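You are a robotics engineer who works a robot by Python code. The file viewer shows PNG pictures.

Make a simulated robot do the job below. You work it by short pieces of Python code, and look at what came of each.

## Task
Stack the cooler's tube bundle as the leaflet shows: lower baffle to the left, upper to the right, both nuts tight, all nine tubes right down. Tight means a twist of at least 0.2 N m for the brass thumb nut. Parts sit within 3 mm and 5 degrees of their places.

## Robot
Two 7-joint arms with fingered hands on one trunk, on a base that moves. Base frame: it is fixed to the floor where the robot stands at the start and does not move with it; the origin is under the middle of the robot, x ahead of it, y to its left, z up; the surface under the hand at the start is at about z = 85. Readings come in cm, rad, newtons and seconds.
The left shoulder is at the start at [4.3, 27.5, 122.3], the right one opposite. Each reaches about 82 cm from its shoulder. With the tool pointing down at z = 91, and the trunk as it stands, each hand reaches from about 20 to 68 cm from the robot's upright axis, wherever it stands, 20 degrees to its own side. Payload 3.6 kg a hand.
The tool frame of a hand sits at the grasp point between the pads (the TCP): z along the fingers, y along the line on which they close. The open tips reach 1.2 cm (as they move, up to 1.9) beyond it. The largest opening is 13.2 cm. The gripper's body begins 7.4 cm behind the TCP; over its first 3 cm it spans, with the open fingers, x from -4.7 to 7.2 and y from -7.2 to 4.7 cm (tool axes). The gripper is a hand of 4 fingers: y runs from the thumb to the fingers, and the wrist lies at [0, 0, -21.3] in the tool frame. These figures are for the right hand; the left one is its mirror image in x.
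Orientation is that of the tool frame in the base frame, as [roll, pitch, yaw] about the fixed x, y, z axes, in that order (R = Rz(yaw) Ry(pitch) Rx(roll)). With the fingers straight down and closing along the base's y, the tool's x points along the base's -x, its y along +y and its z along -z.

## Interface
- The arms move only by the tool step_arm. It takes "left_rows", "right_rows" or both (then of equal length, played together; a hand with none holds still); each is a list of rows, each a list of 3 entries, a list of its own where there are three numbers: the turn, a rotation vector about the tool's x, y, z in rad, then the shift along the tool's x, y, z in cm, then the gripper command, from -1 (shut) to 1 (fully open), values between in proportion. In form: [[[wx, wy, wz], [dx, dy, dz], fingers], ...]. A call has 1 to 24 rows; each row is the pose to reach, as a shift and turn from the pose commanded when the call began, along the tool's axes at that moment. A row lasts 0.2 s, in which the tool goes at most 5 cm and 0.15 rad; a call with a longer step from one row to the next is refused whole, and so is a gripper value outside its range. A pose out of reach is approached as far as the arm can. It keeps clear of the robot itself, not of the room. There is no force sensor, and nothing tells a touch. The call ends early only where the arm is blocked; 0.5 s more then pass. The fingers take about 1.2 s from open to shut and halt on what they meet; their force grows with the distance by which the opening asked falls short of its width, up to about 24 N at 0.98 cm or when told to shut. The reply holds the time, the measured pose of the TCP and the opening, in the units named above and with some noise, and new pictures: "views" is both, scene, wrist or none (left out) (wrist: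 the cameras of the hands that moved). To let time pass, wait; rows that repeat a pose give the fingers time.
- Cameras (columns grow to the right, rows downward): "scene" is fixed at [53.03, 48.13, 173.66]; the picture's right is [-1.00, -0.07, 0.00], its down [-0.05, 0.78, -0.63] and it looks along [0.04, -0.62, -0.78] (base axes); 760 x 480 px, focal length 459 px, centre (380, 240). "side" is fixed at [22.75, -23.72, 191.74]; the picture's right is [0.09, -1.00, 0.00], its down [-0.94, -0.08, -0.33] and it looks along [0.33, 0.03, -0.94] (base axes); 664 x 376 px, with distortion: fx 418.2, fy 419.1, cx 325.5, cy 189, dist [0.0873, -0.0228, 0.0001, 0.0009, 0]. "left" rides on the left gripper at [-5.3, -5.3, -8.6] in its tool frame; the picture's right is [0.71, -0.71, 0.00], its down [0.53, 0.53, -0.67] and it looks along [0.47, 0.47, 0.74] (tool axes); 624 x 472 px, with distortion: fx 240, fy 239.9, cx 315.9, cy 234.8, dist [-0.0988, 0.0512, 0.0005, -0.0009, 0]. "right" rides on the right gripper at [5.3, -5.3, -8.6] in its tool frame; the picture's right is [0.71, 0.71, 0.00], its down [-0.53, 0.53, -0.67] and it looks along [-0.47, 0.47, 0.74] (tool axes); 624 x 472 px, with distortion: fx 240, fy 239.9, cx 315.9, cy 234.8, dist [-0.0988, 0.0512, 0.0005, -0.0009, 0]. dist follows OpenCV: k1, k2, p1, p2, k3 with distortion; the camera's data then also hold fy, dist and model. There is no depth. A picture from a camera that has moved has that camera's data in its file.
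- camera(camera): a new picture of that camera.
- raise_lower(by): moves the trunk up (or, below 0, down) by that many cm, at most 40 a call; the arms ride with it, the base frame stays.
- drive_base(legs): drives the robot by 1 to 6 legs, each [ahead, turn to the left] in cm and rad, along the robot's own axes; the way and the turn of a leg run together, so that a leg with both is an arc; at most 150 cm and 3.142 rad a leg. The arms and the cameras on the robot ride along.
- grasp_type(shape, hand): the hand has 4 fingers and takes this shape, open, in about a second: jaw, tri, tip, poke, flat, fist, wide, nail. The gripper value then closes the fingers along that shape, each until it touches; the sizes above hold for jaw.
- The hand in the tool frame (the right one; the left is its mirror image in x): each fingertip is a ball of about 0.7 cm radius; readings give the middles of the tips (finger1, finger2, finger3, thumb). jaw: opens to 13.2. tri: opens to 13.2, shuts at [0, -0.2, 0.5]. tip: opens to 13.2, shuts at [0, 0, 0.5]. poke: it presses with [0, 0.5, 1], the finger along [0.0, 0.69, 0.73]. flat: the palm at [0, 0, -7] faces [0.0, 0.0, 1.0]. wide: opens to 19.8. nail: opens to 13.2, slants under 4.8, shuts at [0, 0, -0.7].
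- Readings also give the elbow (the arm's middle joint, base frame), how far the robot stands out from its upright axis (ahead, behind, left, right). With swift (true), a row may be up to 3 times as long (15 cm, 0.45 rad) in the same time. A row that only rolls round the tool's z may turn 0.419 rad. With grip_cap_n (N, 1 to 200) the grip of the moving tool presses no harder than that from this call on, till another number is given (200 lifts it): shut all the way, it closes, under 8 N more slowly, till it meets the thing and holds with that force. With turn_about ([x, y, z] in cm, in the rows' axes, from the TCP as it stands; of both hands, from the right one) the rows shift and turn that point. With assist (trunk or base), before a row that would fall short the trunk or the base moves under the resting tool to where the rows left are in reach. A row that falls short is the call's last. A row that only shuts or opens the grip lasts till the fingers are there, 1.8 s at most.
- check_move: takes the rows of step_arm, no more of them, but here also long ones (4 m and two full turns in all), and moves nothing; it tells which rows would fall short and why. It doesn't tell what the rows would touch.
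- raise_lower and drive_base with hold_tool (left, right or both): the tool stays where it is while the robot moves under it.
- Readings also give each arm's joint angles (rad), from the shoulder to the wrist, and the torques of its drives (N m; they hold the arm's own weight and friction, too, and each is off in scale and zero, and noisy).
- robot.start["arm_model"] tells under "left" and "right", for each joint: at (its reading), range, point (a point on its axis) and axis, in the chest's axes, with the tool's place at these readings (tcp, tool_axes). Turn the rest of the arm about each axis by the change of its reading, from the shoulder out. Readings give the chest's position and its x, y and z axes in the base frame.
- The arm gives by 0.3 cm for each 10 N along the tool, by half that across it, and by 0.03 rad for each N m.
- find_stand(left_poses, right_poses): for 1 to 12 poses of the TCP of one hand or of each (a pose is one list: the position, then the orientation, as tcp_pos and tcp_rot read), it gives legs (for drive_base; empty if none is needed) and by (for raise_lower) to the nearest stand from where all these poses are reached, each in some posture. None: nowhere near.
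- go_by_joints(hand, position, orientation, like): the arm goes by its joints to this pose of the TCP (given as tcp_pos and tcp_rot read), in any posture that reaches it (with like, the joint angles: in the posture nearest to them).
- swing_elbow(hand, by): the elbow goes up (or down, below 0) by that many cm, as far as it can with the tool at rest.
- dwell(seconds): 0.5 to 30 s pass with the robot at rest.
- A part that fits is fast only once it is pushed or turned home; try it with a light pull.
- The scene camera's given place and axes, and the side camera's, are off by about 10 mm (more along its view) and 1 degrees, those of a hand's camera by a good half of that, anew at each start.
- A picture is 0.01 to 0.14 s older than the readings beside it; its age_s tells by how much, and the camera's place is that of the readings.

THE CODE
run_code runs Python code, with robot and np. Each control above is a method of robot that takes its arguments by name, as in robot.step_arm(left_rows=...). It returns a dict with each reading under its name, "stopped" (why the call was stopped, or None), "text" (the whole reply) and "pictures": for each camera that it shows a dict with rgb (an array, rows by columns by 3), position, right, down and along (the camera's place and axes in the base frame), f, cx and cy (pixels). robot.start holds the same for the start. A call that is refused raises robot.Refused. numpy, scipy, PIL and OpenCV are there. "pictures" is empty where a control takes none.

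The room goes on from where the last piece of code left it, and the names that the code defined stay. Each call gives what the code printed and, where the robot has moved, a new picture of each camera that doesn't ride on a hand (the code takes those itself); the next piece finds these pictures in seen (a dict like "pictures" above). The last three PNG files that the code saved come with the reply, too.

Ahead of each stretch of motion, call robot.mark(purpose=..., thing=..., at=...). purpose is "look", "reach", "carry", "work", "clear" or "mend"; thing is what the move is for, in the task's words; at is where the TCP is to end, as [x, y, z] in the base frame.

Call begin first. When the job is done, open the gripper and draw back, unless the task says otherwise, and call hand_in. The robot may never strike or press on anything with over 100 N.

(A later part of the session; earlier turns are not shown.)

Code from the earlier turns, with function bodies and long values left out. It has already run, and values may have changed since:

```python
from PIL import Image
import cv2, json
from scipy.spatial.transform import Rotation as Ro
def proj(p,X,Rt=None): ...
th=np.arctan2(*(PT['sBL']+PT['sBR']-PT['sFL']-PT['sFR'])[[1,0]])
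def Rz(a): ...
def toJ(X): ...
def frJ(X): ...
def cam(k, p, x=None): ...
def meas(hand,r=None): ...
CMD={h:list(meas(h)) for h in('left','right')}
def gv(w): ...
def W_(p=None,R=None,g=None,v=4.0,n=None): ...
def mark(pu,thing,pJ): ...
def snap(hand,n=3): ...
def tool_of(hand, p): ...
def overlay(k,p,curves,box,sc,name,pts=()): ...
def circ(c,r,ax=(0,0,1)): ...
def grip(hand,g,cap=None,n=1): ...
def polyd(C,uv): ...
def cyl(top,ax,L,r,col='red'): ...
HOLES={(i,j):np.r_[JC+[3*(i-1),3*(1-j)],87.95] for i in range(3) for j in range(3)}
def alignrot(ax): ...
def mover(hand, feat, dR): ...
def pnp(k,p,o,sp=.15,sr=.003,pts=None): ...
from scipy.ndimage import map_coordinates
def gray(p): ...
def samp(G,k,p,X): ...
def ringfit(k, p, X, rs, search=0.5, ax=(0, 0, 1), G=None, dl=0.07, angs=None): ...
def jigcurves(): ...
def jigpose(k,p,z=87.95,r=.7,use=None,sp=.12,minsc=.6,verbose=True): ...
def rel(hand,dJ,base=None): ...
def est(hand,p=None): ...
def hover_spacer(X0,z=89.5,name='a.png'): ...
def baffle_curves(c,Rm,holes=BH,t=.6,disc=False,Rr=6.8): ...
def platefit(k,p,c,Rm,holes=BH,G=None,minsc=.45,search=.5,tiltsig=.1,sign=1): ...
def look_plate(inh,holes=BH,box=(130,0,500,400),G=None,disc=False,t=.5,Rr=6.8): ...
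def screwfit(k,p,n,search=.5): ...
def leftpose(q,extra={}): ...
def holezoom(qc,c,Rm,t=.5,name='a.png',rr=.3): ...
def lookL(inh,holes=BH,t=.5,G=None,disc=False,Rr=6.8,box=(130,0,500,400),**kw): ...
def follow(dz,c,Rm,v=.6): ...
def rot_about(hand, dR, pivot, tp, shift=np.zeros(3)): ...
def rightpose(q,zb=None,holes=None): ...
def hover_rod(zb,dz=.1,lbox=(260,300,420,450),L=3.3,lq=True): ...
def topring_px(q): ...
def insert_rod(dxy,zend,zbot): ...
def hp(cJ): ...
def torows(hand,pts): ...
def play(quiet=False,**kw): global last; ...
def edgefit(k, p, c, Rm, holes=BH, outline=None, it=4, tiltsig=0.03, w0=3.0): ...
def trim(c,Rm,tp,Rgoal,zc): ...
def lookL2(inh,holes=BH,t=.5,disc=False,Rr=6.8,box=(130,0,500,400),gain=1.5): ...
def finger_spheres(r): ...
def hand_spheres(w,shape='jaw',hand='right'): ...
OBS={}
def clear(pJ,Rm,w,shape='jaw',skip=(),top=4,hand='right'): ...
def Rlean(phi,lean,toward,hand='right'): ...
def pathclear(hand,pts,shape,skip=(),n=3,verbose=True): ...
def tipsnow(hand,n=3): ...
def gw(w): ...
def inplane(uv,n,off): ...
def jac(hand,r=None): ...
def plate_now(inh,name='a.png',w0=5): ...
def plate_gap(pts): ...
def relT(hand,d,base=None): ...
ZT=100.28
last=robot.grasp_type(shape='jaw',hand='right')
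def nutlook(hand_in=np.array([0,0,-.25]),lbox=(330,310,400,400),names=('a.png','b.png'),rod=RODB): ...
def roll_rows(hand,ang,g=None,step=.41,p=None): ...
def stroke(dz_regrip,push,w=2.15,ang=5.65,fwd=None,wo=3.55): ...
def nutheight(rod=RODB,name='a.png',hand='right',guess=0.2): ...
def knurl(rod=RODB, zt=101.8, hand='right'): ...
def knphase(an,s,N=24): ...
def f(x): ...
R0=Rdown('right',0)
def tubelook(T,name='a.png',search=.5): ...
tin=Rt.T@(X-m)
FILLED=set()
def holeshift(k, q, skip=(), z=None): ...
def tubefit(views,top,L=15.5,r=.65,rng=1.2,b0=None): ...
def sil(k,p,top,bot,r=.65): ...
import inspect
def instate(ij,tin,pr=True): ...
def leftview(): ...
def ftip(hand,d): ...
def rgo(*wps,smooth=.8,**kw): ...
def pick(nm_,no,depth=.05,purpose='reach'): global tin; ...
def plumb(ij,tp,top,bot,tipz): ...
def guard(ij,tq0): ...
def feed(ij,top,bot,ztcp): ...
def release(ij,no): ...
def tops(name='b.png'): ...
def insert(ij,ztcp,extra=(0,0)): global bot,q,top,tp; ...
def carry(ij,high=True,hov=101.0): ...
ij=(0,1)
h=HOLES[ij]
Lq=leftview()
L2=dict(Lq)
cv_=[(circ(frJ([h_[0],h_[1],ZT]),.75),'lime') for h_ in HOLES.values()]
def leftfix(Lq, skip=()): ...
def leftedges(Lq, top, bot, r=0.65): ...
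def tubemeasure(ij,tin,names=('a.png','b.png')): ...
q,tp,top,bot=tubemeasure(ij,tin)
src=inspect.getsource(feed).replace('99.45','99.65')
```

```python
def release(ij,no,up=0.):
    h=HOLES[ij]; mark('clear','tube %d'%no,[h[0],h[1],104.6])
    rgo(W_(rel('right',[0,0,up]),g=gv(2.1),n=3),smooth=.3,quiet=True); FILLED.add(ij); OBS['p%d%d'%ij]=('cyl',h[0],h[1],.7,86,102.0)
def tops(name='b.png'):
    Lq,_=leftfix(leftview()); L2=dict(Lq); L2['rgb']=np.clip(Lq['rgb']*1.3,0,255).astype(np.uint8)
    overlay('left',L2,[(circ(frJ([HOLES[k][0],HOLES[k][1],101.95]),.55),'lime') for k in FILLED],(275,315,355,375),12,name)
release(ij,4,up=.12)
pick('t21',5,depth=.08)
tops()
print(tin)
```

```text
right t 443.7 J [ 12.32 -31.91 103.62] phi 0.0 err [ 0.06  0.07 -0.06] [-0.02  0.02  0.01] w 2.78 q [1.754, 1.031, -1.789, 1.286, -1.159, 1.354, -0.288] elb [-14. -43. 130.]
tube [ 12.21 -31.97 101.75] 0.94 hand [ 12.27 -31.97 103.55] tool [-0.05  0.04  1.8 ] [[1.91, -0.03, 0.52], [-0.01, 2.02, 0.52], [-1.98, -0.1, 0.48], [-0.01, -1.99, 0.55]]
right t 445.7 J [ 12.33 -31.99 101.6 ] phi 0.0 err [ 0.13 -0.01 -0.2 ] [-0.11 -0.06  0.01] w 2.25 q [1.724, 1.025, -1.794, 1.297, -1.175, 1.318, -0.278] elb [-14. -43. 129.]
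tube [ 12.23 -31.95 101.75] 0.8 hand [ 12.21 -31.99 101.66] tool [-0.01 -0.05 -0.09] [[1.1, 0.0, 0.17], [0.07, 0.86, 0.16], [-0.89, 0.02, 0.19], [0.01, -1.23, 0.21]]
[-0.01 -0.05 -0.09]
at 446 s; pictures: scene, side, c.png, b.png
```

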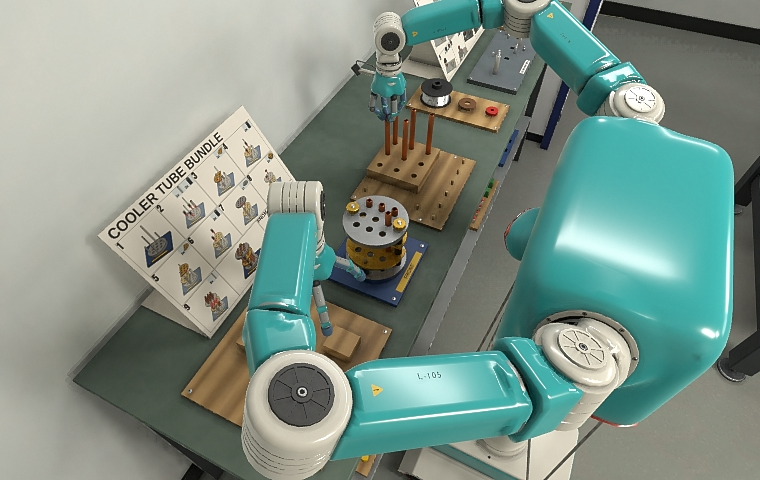

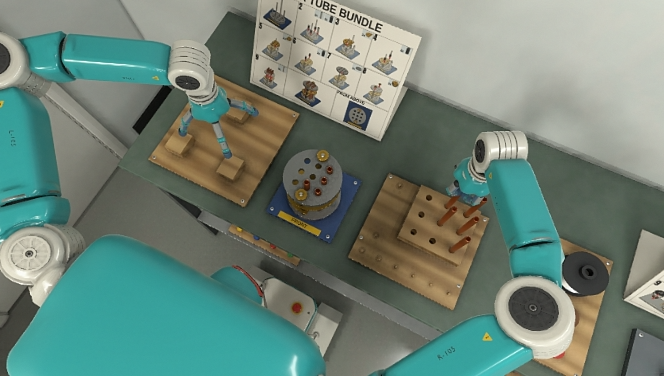

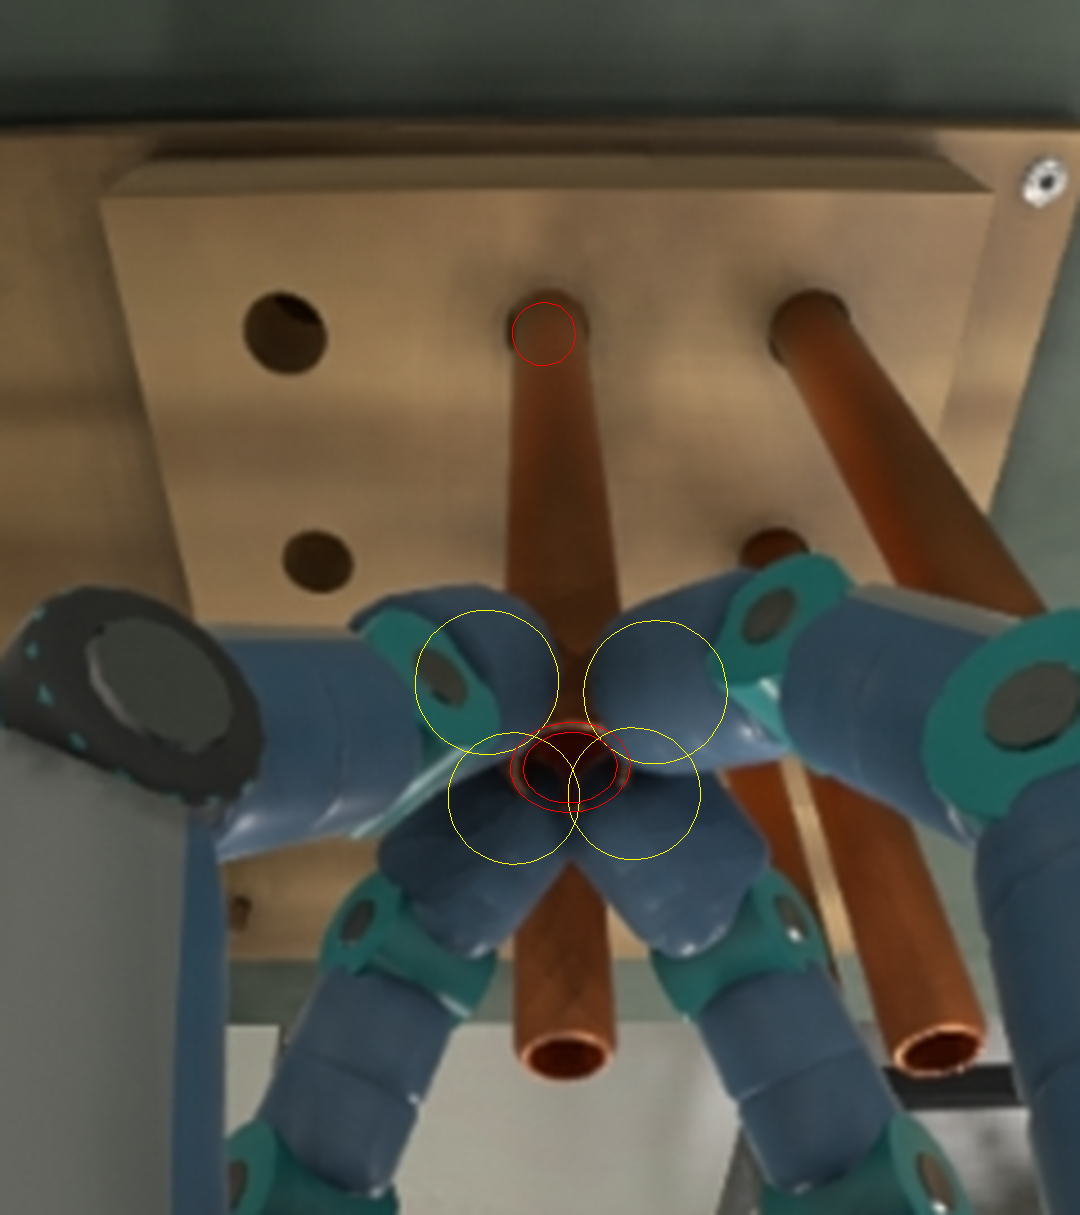

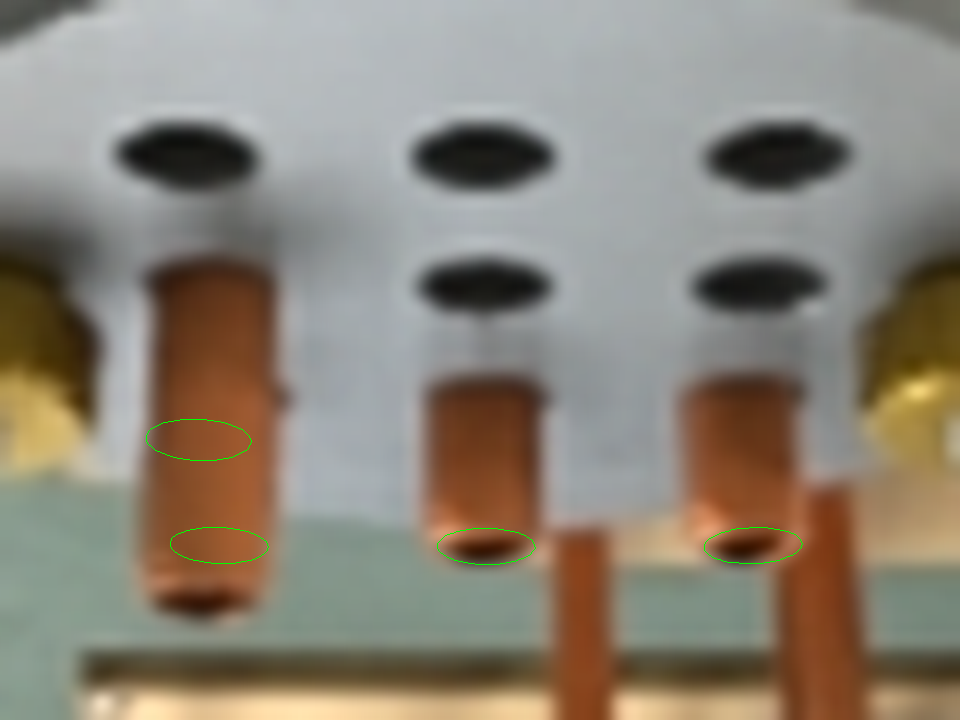

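```python
Lq,dl_=leftfix(leftview()); print(dl_); L2=dict(Lq); L2['rgb']=np.clip(Lq['rgb']*1.3,0,255).astype(np.uint8)
h4=HOLES[(0,1)]
overlay('left',L2,[(circ(frJ([h4[0],h4[1],z]),.55),c) for z,c in((103.15,'cyan'),(103.45,'lime'))]+[(circ(frJ([h_[0],h_[1],ZT]),.75),'lime') for h_ in HOLES.values()],(275,315,325,380),15,'b.png')
L3=dict(Lq); L3['rgb']=np.clip((Lq['rgb']/255.)**.7*255,0,255).astype(np.uint8)
cur=[(circ(frJ([h_[0],h_[1],87.95]),.7),'lime') for h_ in HOLES.values()]+[(circ(frJ([.12,-.02,87.95]),7.),'red'),(circ(frJ([.12,-.02,86.45]),7.),'cyan')]
overlay('left',L3,cur,(260,220,375,320),9,'a.png')
```

```text
[ 0.65 -0.1 ]
at 446 s; pictures: b.png, a.png
```

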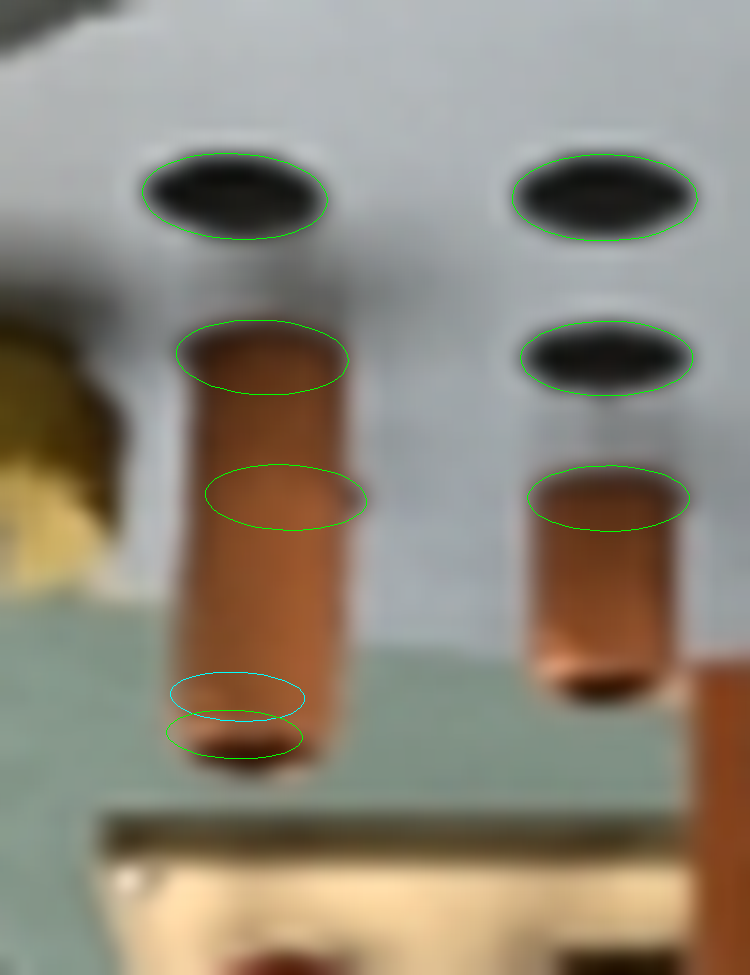

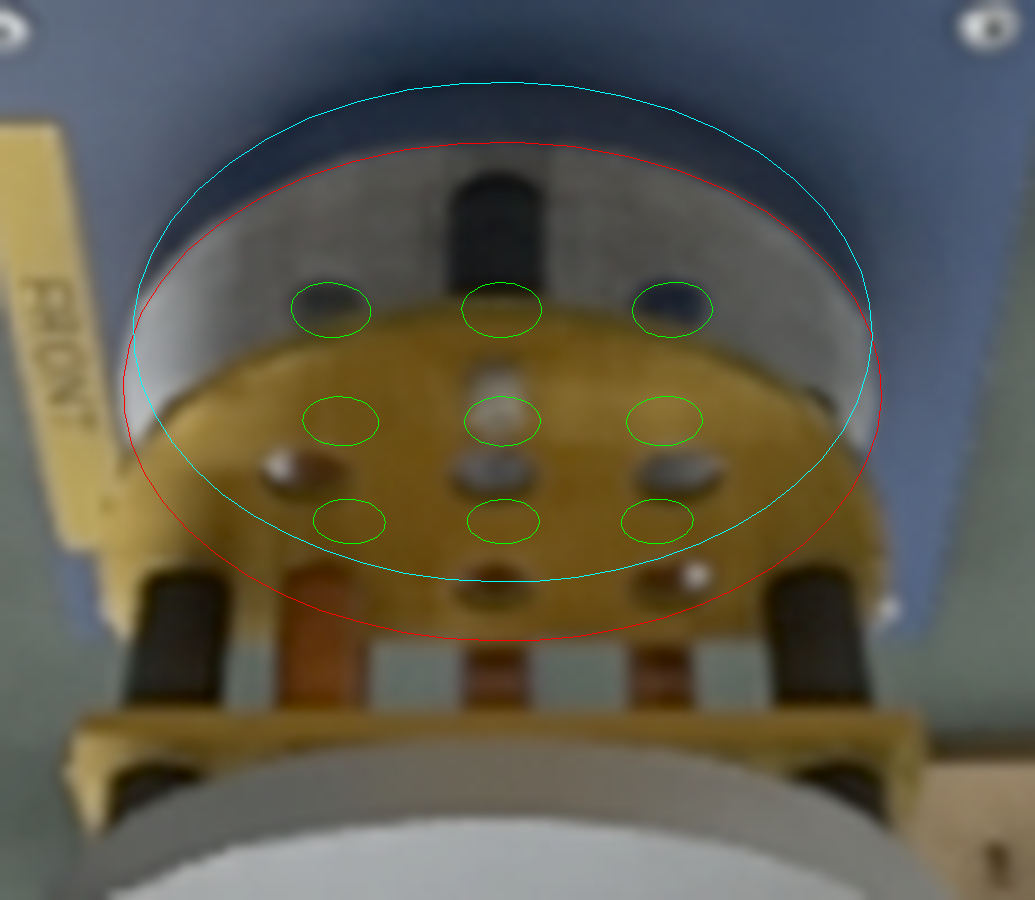

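```python
OBS['p01']=('cyl',h4[0]+.1,h4[1],.75,86,103.6)
ij=(2,1); h=HOLES[ij]
print([clear([h[0],h[1],103.05],R0,w)[:3] for w in(1.0,2.0,2.7)])
mark('carry','tube 5 into the bundle',[h[0],h[1],103.05])
carry(ij,hov=102.4)
q,tp,top,bot=tubemeasure(ij,tin)
```

```text
[[(0.11, 'nutB', 'f+x'), (0.67, 'rodB', 'f+x'), (1.03, 'p22', 'f+x')], [(0.06, 'nutB', 'f+x'), (0.61, 'rodB', 'f+x'), (0.9, 'p22', 'f+x')], [(0.06, 'nutB', 'f+x'), (0.63, 'rodB', 'f+x'), (0.81, 'p12', 'f+y')]]
tube clearance (np.float64(0.5), 'nutB')
right t 449.3 J [  3.05  -0.07 117.71] phi 0.0 err [-0.13 -0.01 -0.18] [-0.02  0.02  0.01] w 2.17 q [2.143, 0.499, -1.625, 1.225, -0.929, 1.538, 0.298] elb [-13. -25. 139.]
shift [0.11, -0.02, 3] [0.65 0.3 ] top [  3.04   0.01 117.81] 0.85 bot [  2.68  -0.23 102.32] score 2.27 off [-0.44 -0.21] in [-0.   -0.06 -0.09] | edges 7 23 [0.02 0.17 0.  ] rms 0.020
at 449 s; pictures: scene, side, a.png, b.png
```

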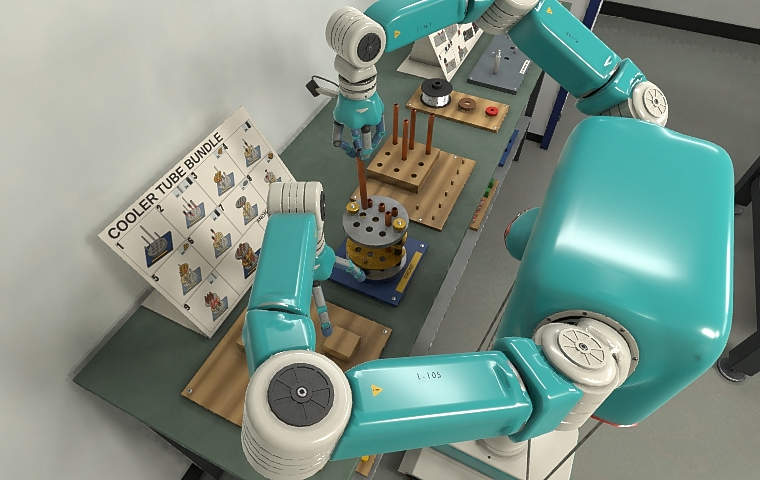

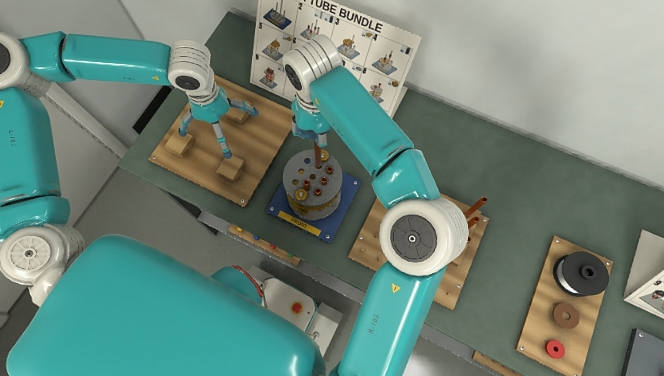

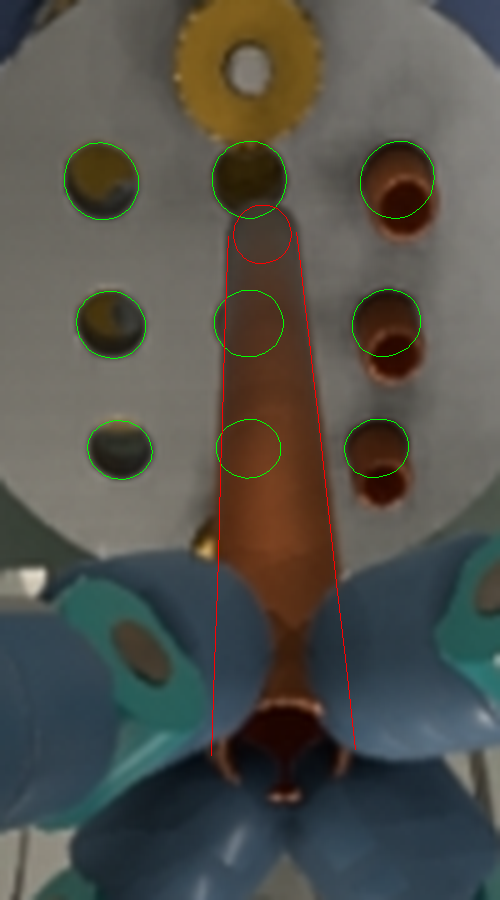

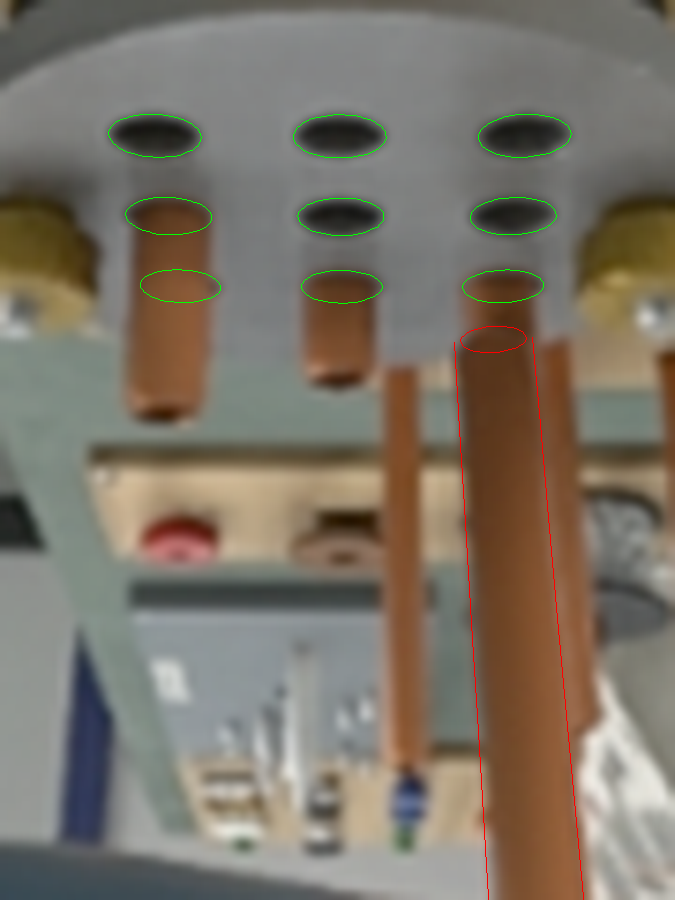

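```python
plumb(ij,tp,top,bot,100.6)
q,tp,top,bot=tubemeasure(ij,tin)
```

```text
shift [0.05, -0.12, 3] [0.7 0.3] top [  3.21   0.03 116.15] 0.84 bot [  3.07  -0.1  100.65] score 2.72 off [-0.05 -0.08] in [-0.01 -0.06 -0.09] | edges 13 22 [-0.06  0.31  0.01] rms 0.049
at 451 s; pictures: scene, side, a.png, b.png
```

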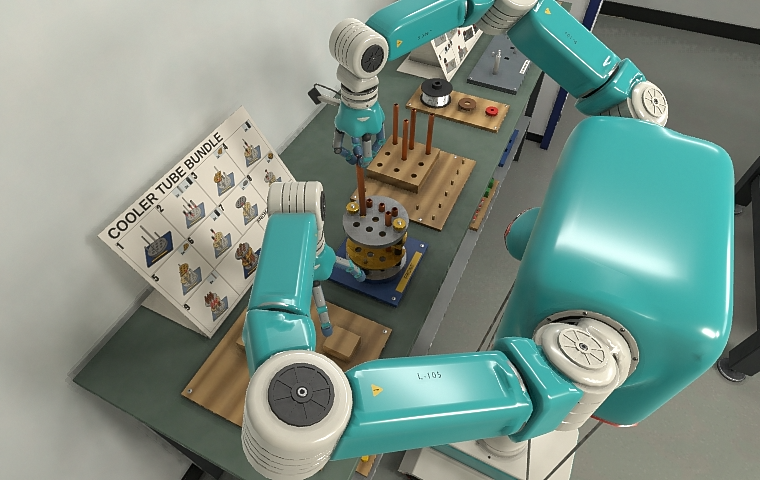

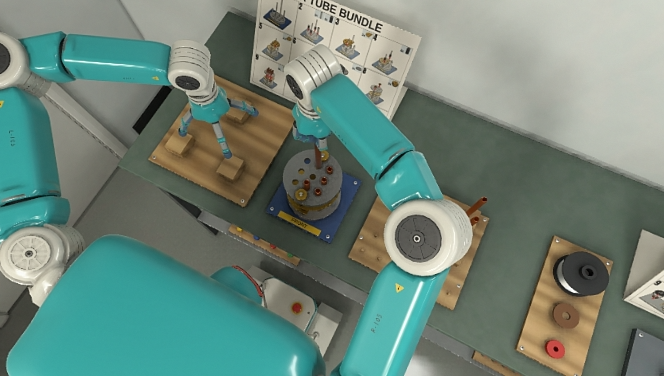

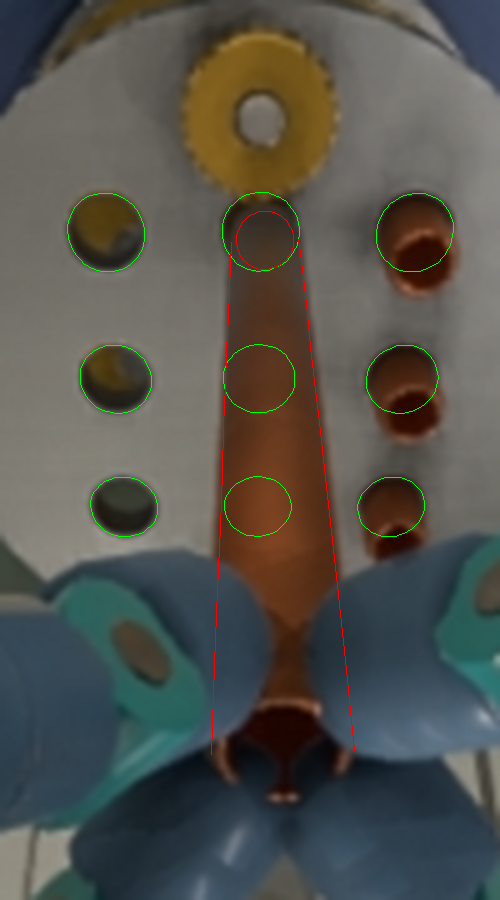

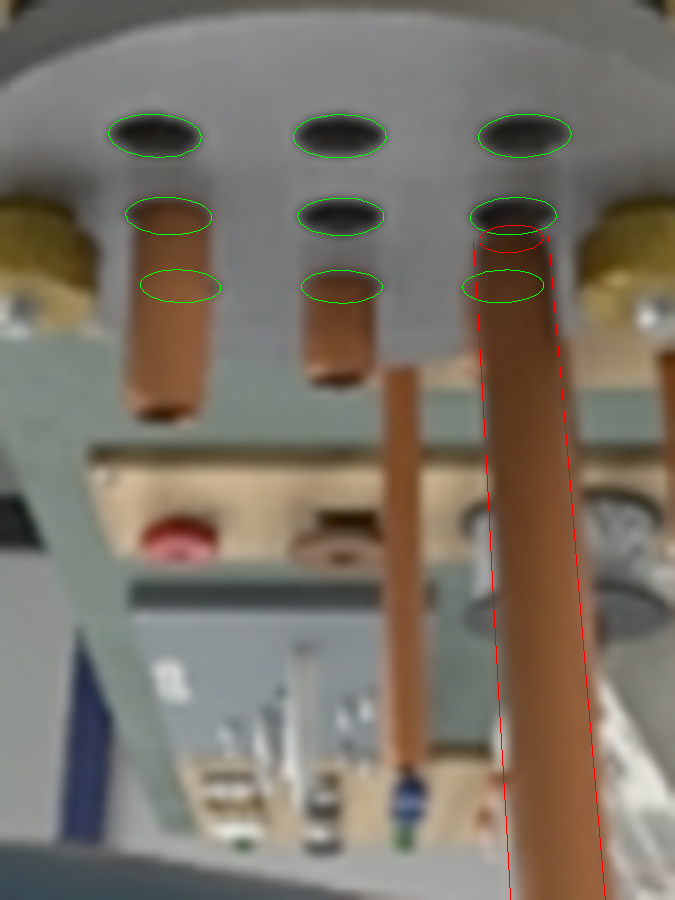

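```python
ok=feed(ij,top,bot+Rz(th)@np.array([.03,0,0]),102.98); print(ok)
```

```text
top [  3.25   0.04 115.14] off [0.13 0.06] s 0.86 in [-0.01 -0.06 -0.09] shift [0.09, -0.09, 3] err [ 0.11 -0.12 -0.08] tq [13.78  5.43  4.08 -3.73 -0.08  0.08 -0.05]
 top [  3.19   0.01 110.5 ] off [0.07 0.03] s 0.86 in [-0.01 -0.06 -0.09] shift [0.02, -0.04, 2] err [0.16 0.   0.06] tq [14.1   5.38  4.23 -3.27 -0.07 -0.02  0.01]
 top [  3.06   0.03 106.38] off [-0.06  0.05] s 0.85 in [-0.01 -0.06 -0.09] shift [0.07, -0.06, 1] err [ 0.06  0.09 -0.06] tq [14.79  5.89  4.49 -3.13 -0.03  0.   -0.04]
 top [  2.96  -0.05 103.93] off [-0.16 -0.03] s 0.85 in [-0.02 -0.04 -0.09] shift [0.13, -0.05, 1] err [ 0.01 -0.06 -0.07] tq [14.57  5.58  4.47 -3.1  -0.17  0.02 -0.03]
 top [  3.16  -0.06 103.22] off [ 0.04 -0.04] s 0.84 in [-0.03 -0.03 -0.09] shift None err [-0.18  0.08  0.16] tq [14.37  6.22  3.73 -3.54 -0.63 -0.24  0.01]
tip z 87.72 clear [(0.14, 'nutB', 'f+x'), (0.56, 'rodB', 'f-y')]
True
at 458 s; pictures: scene, side, a.png
```

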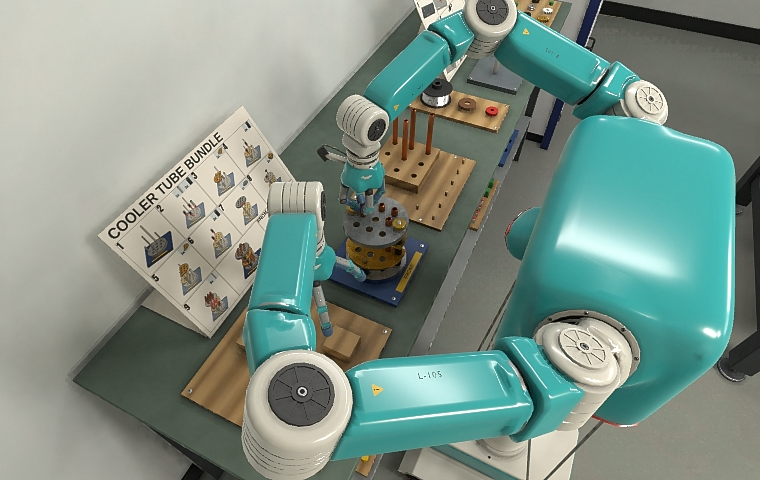

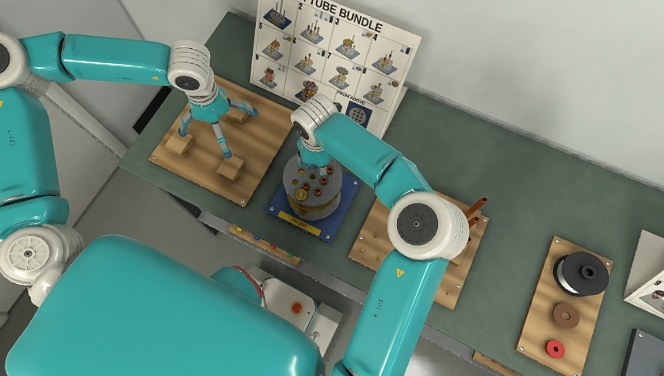

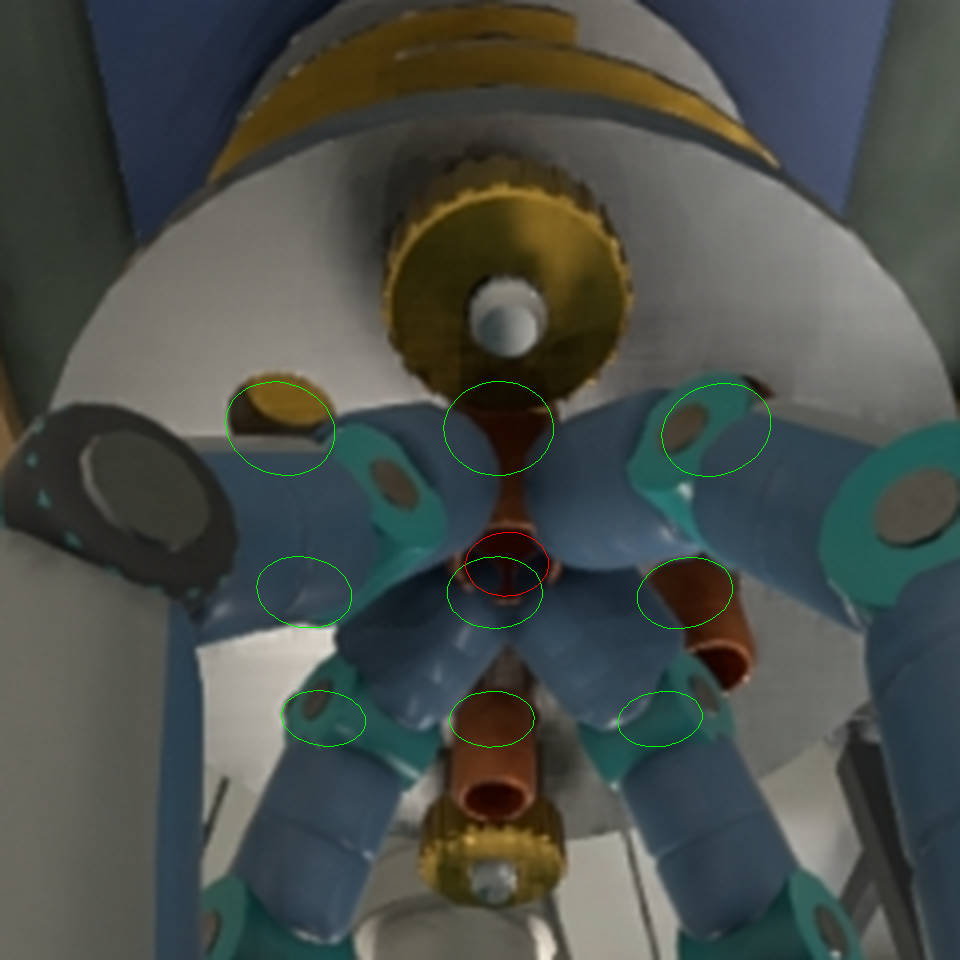

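```python
Lq,dl_=leftfix(leftview()); L2=dict(Lq); L2['rgb']=np.clip((Lq['rgb']/255.)**.65*255,0,255).astype(np.uint8)
im=Image.fromarray(L2['rgb'][::-1,::-1].copy()).crop((624-375,472-400,624-275,472-320)).resize((1200,960),Image.LANCZOS); im.save('b.png')
print(last['right_fingertips'],last['right_gripper_width'],toJ(meas('right')[0]),toJ(CMD['right'][0]))
```

```text
[[1.1, 0.0, 0.17], [0.07, 0.86, 0.16], [-0.89, 0.02, 0.19], [0.01, -1.23, 0.21]] 2.16 [  3.13  -0.   103.26] [  3.31  -0.09 103.1 ]
at 458 s; pictures: b.png
```

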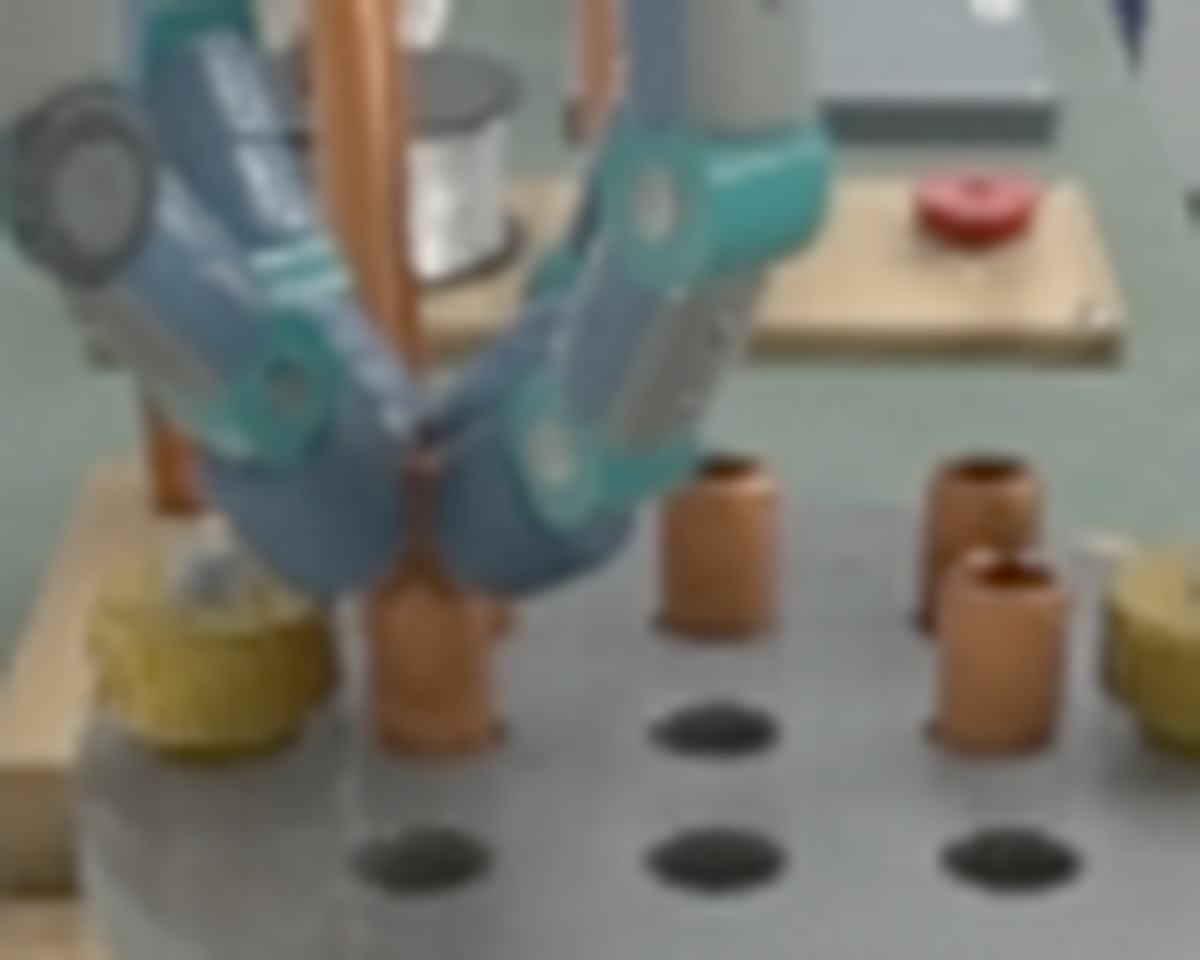

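```python
OBS['p01']=('cyl',h4[0],h4[1],.7,86,102.0)
rgo(W_(rel('right',[-.1,.03,-.2]),v=.3),smooth=.3,quiet=True)
ok,q,tp,top=guard(ij,14.5)
def release(ij,no,w=2.7):
    h=HOLES[ij]; mark('clear','tube %d'%no,[h[0],h[1],104.6])
    rgo(W_(g=gv(w),n=2),smooth=.01,quiet=True); FILLED.add(ij); OBS['p%d%d'%ij]=('cyl',h[0],h[1],.7,86,102.0)
    q,m,Rt=est('right',snap('right',3)); out=[]
    for z in(101.95,103.45):
        X,s_=ringfit('right',q,frJ([h[0],h[1],z]),[(.47,1)],search=.25); out.append((z,(toJ(X)-h)[:2].round(2).tolist(),round(s_,2)))
    print(out,last['right_gripper_width'],last['right_fingertips'])
    overlay('right',q,[(circ(frJ([h[0],h[1],101.95]),.47),'lime')],(260,160,390,290),7,'a.png'); tops()
if ok: release(ij,5)
```

```text
top [  3.07  -0.05 102.91] off [-0.05 -0.03] s 0.84 in [-0.03 -0.03 -0.09] shift None err [-0.09 -0.02 -0.05] tq [14.41  5.92  4.07 -3.7  -0.54 -0.2   0.  ]
[(101.95, [-0.1, 0.02], np.float64(0.88)), (103.45, [-0.13, 0.06], np.float64(0.52))] 2.71 [[1.48, 0.02, 0.35], [0.01, 1.4, 0.36], [-1.5, -0.05, 0.33], [0.02, -1.58, 0.32]]
at 461 s; pictures: scene, side, a.png, b.png
```

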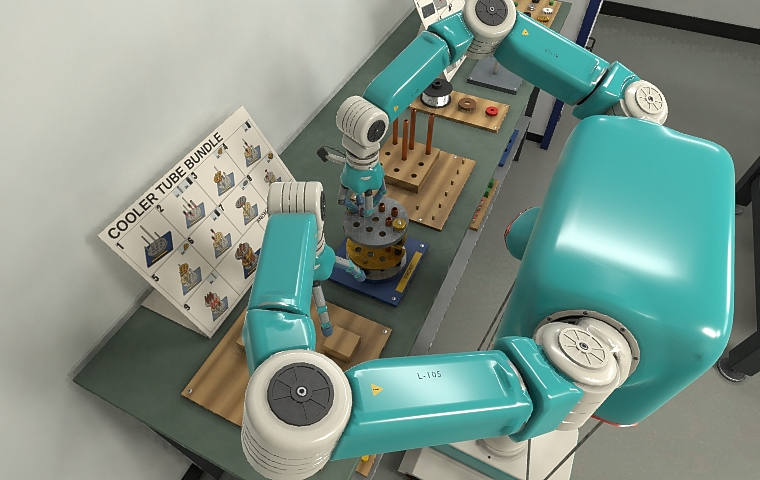

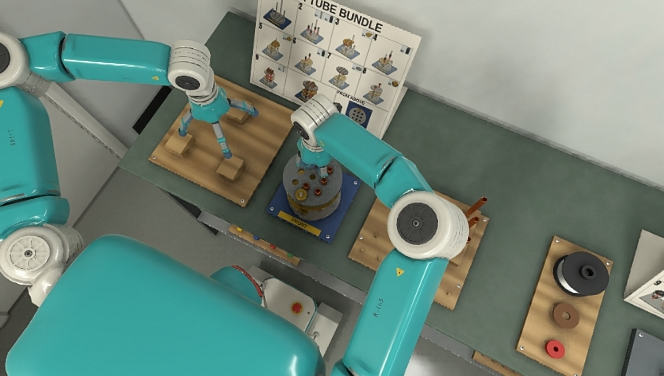

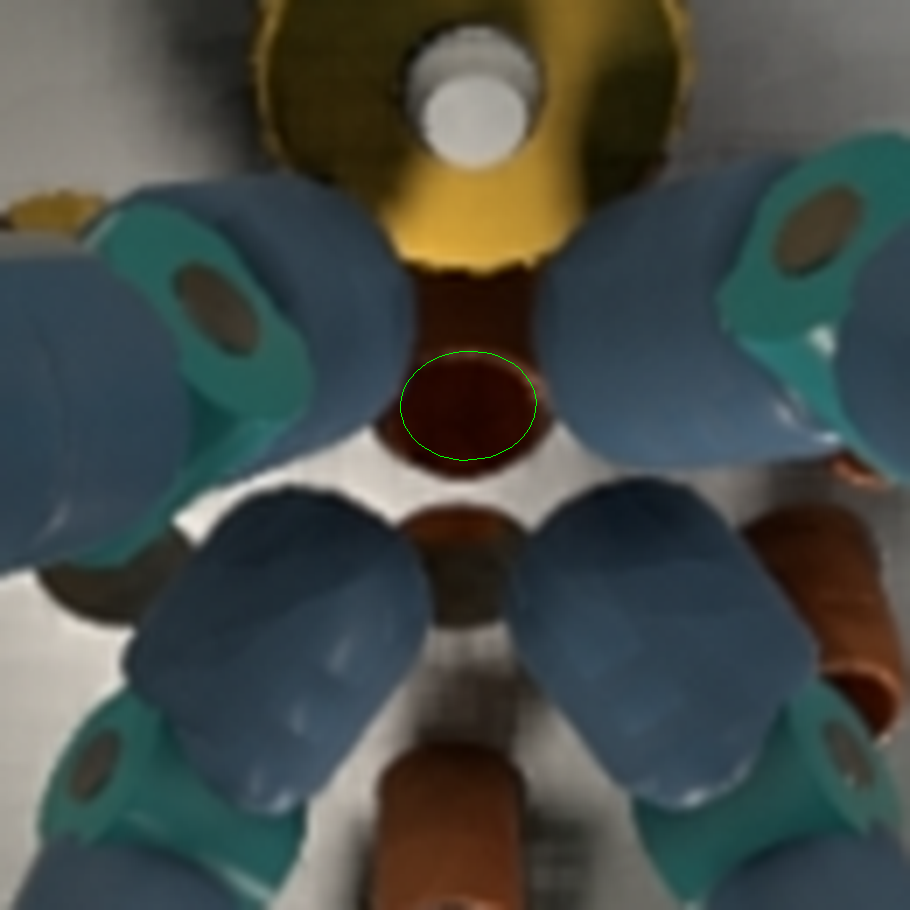

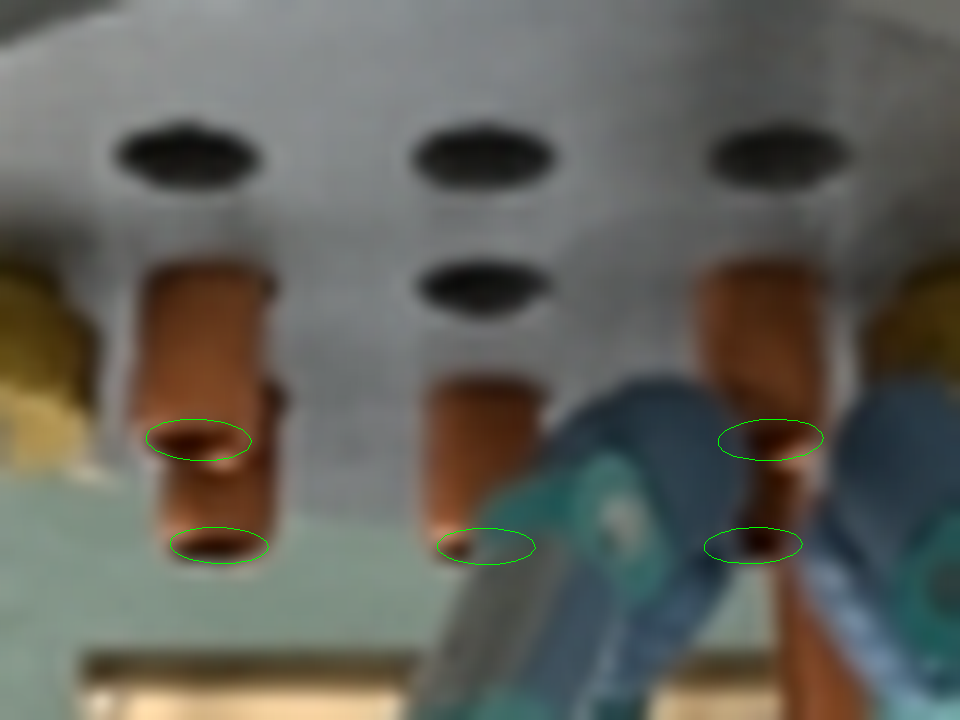

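```python
pick('t11',6,depth=.2)
print(tin); assert -.45<tin[2]<-.08
ij=(1,1); h=HOLES[ij]
mark('carry','tube 6 into the bundle',[h[0],h[1],102.1])
carry(ij,hov=101.1)
q,tp,top,bot=tubemeasure(ij,tin)
```

```text
right t 463.5 J [  7.15 -31.95 103.56] phi -0.0 err [-0.13  0.02 -0.12] [ 0.15  0.02 -0.05] w 2.71 q [1.82, 1.176, -1.855, 1.58, -1.178, 1.281, -0.159] elb [-17. -46. 132.]
tube [  7.22 -32.04 101.75] 0.95 hand [  7.14 -32.   103.52] tool [ 0.09 -0.03  1.77] [[1.89, 0.03, 0.46], [0.09, 1.97, 0.5], [-2.12, 0.02, 0.52], [0.03, -2.0, 0.51]]
right t 465.8 J [  7.45 -32.01 101.59] phi -0.0 err [ 0.09  0.   -0.12] [ 0.15  0.02 -0.05] w 2.17 q [1.803, 1.159, -1.888, 1.58, -1.185, 1.23, -0.159] elb [-16. -46. 132.]
tube [  7.31 -32.03 101.75] 0.8 hand [  7.27 -32.04 101.57] tool [ 0.02 -0.03 -0.18] [[1.06, -0.09, 0.21], [-0.02, 0.91, 0.05], [-0.86, 0.04, 0.17], [0.05, -1.15, 0.13]]
[ 0.02 -0.03 -0.18]
tube clearance (np.float64(0.82), 'stack')
right t 469.5 J [  0.21   0.08 116.48] phi -0.0 err [ 0.05  0.1  -0.02] [ 0.11 -0.02 -0.05] w 2.2 q [2.192, 0.545, -1.677, 1.396, -0.883, 1.436, 0.377] elb [-13. -25. 140.]
shift [0.1, -0.06, 3] [0.7 0.3] top [  0.05   0.12 116.62] 0.83 bot [ -0.3    0.04 101.12] score 2.50 off [-0.42  0.06] in [ 0.03 -0.04 -0.18] | edges 0 31 [-0.09  0.21  0.  ] rms 0.026
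at 469 s; pictures: scene, side, c.png, a.png, b.png
```

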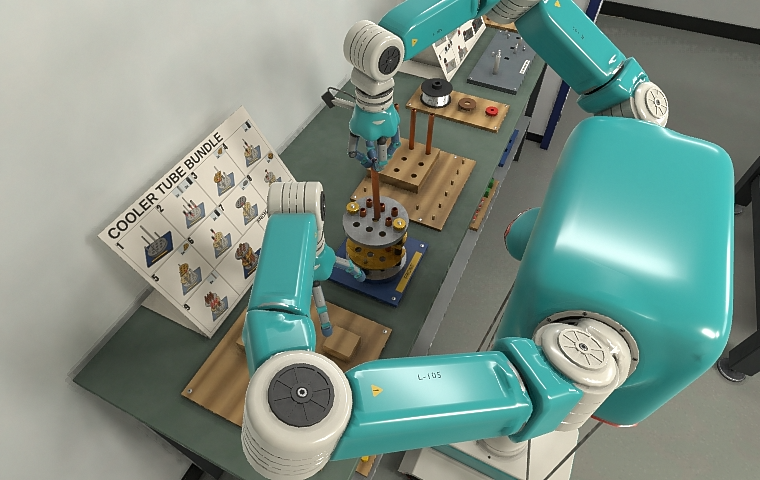

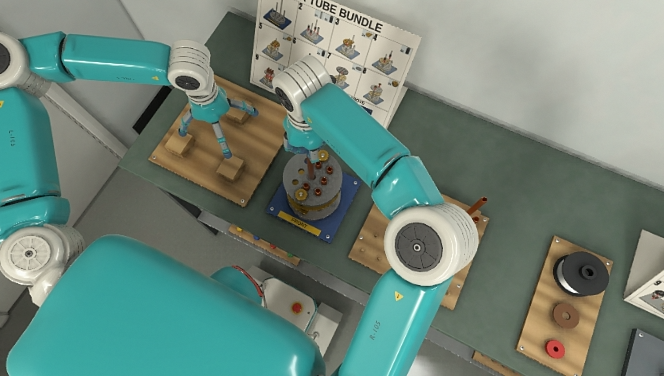

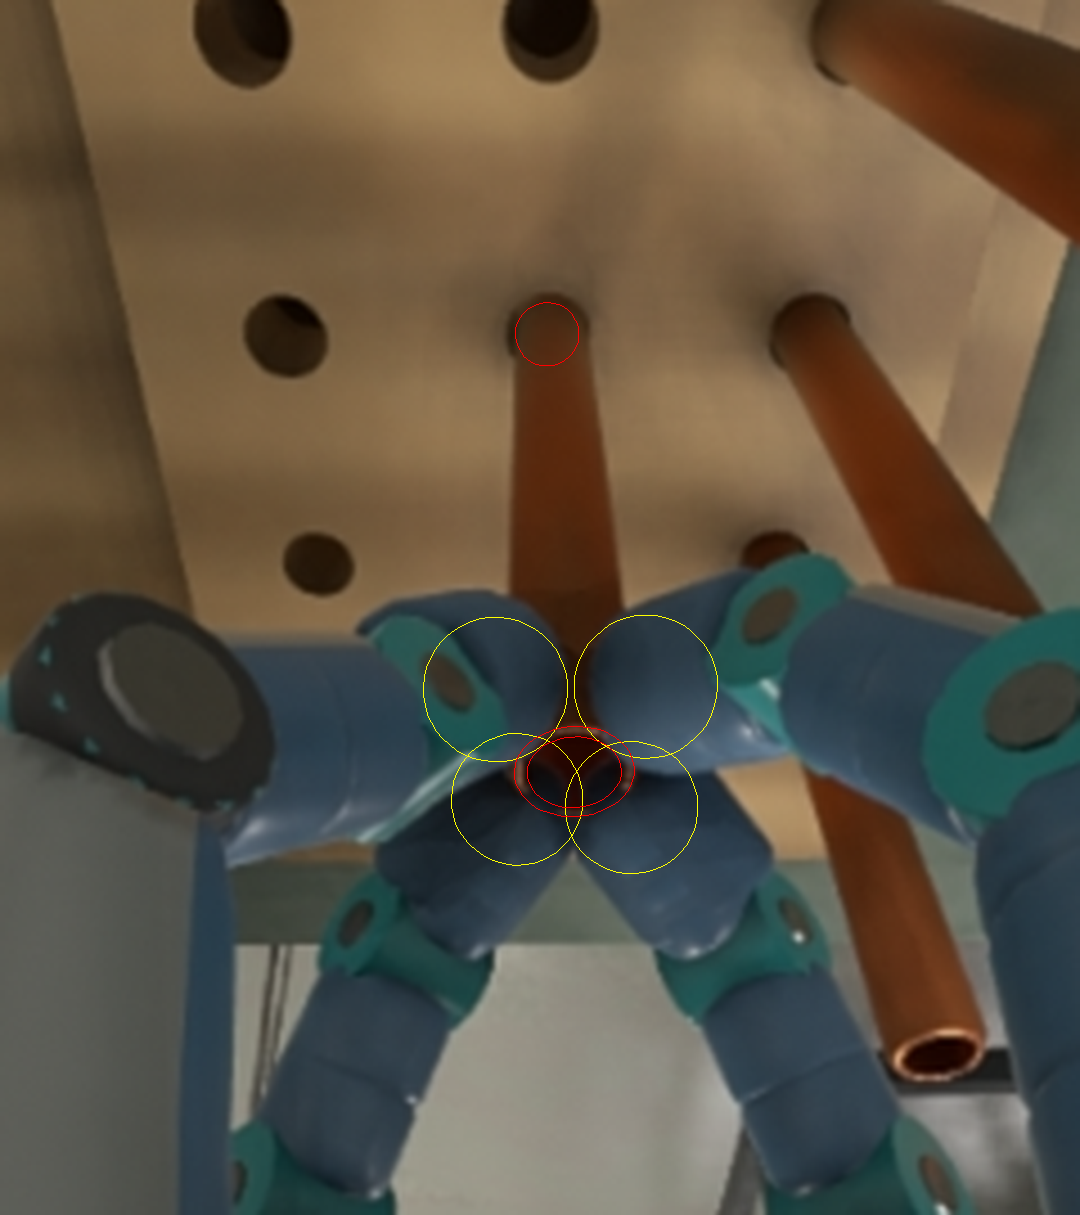

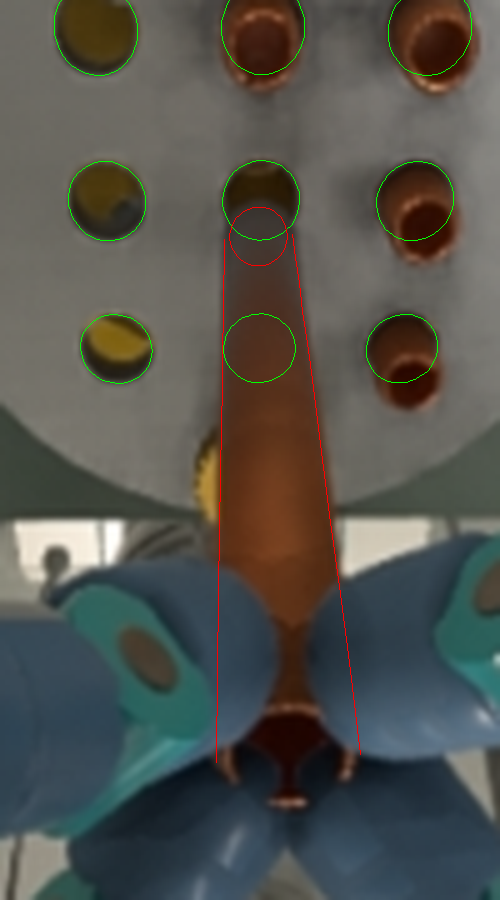

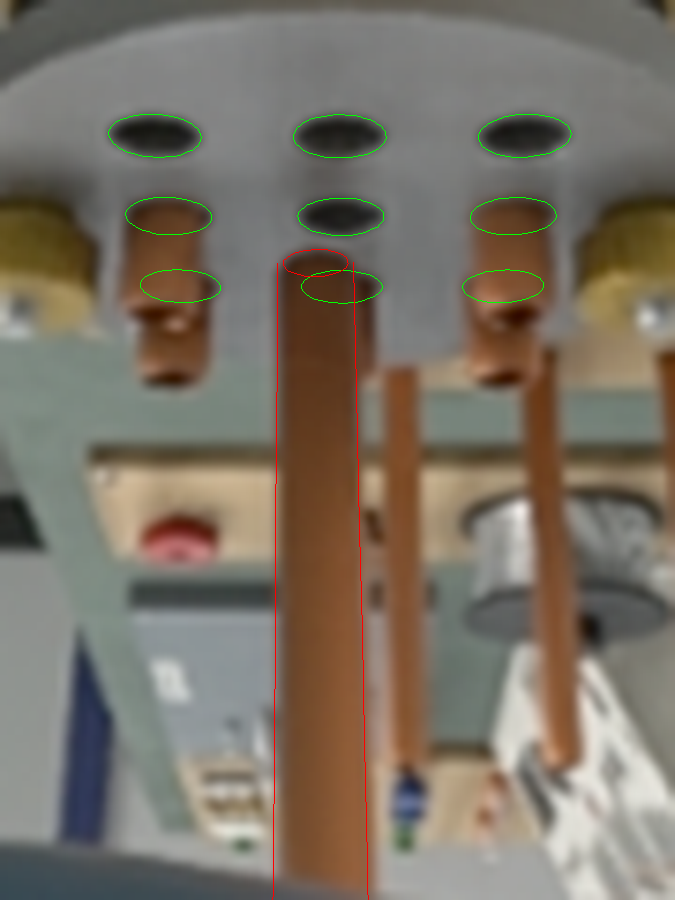

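```python
plumb(ij,tp,top,bot+Rz(th)@np.array([.02,0,0]),100.6)
q,tp,top,bot=tubemeasure(ij,tin)
```

```text
shift [0.06, -0.05, 3] [0.65 0.3 ] top [  0.18  -0.01 116.04] 0.83 bot [  0.17  -0.04 100.54] score 2.24 off [ 0.05 -0.02] in [ 0.04 -0.05 -0.18] | edges 12 32 [0.03 0.12 0.01] rms 0.012
at 470 s; pictures: scene, side, a.png, b.png
```

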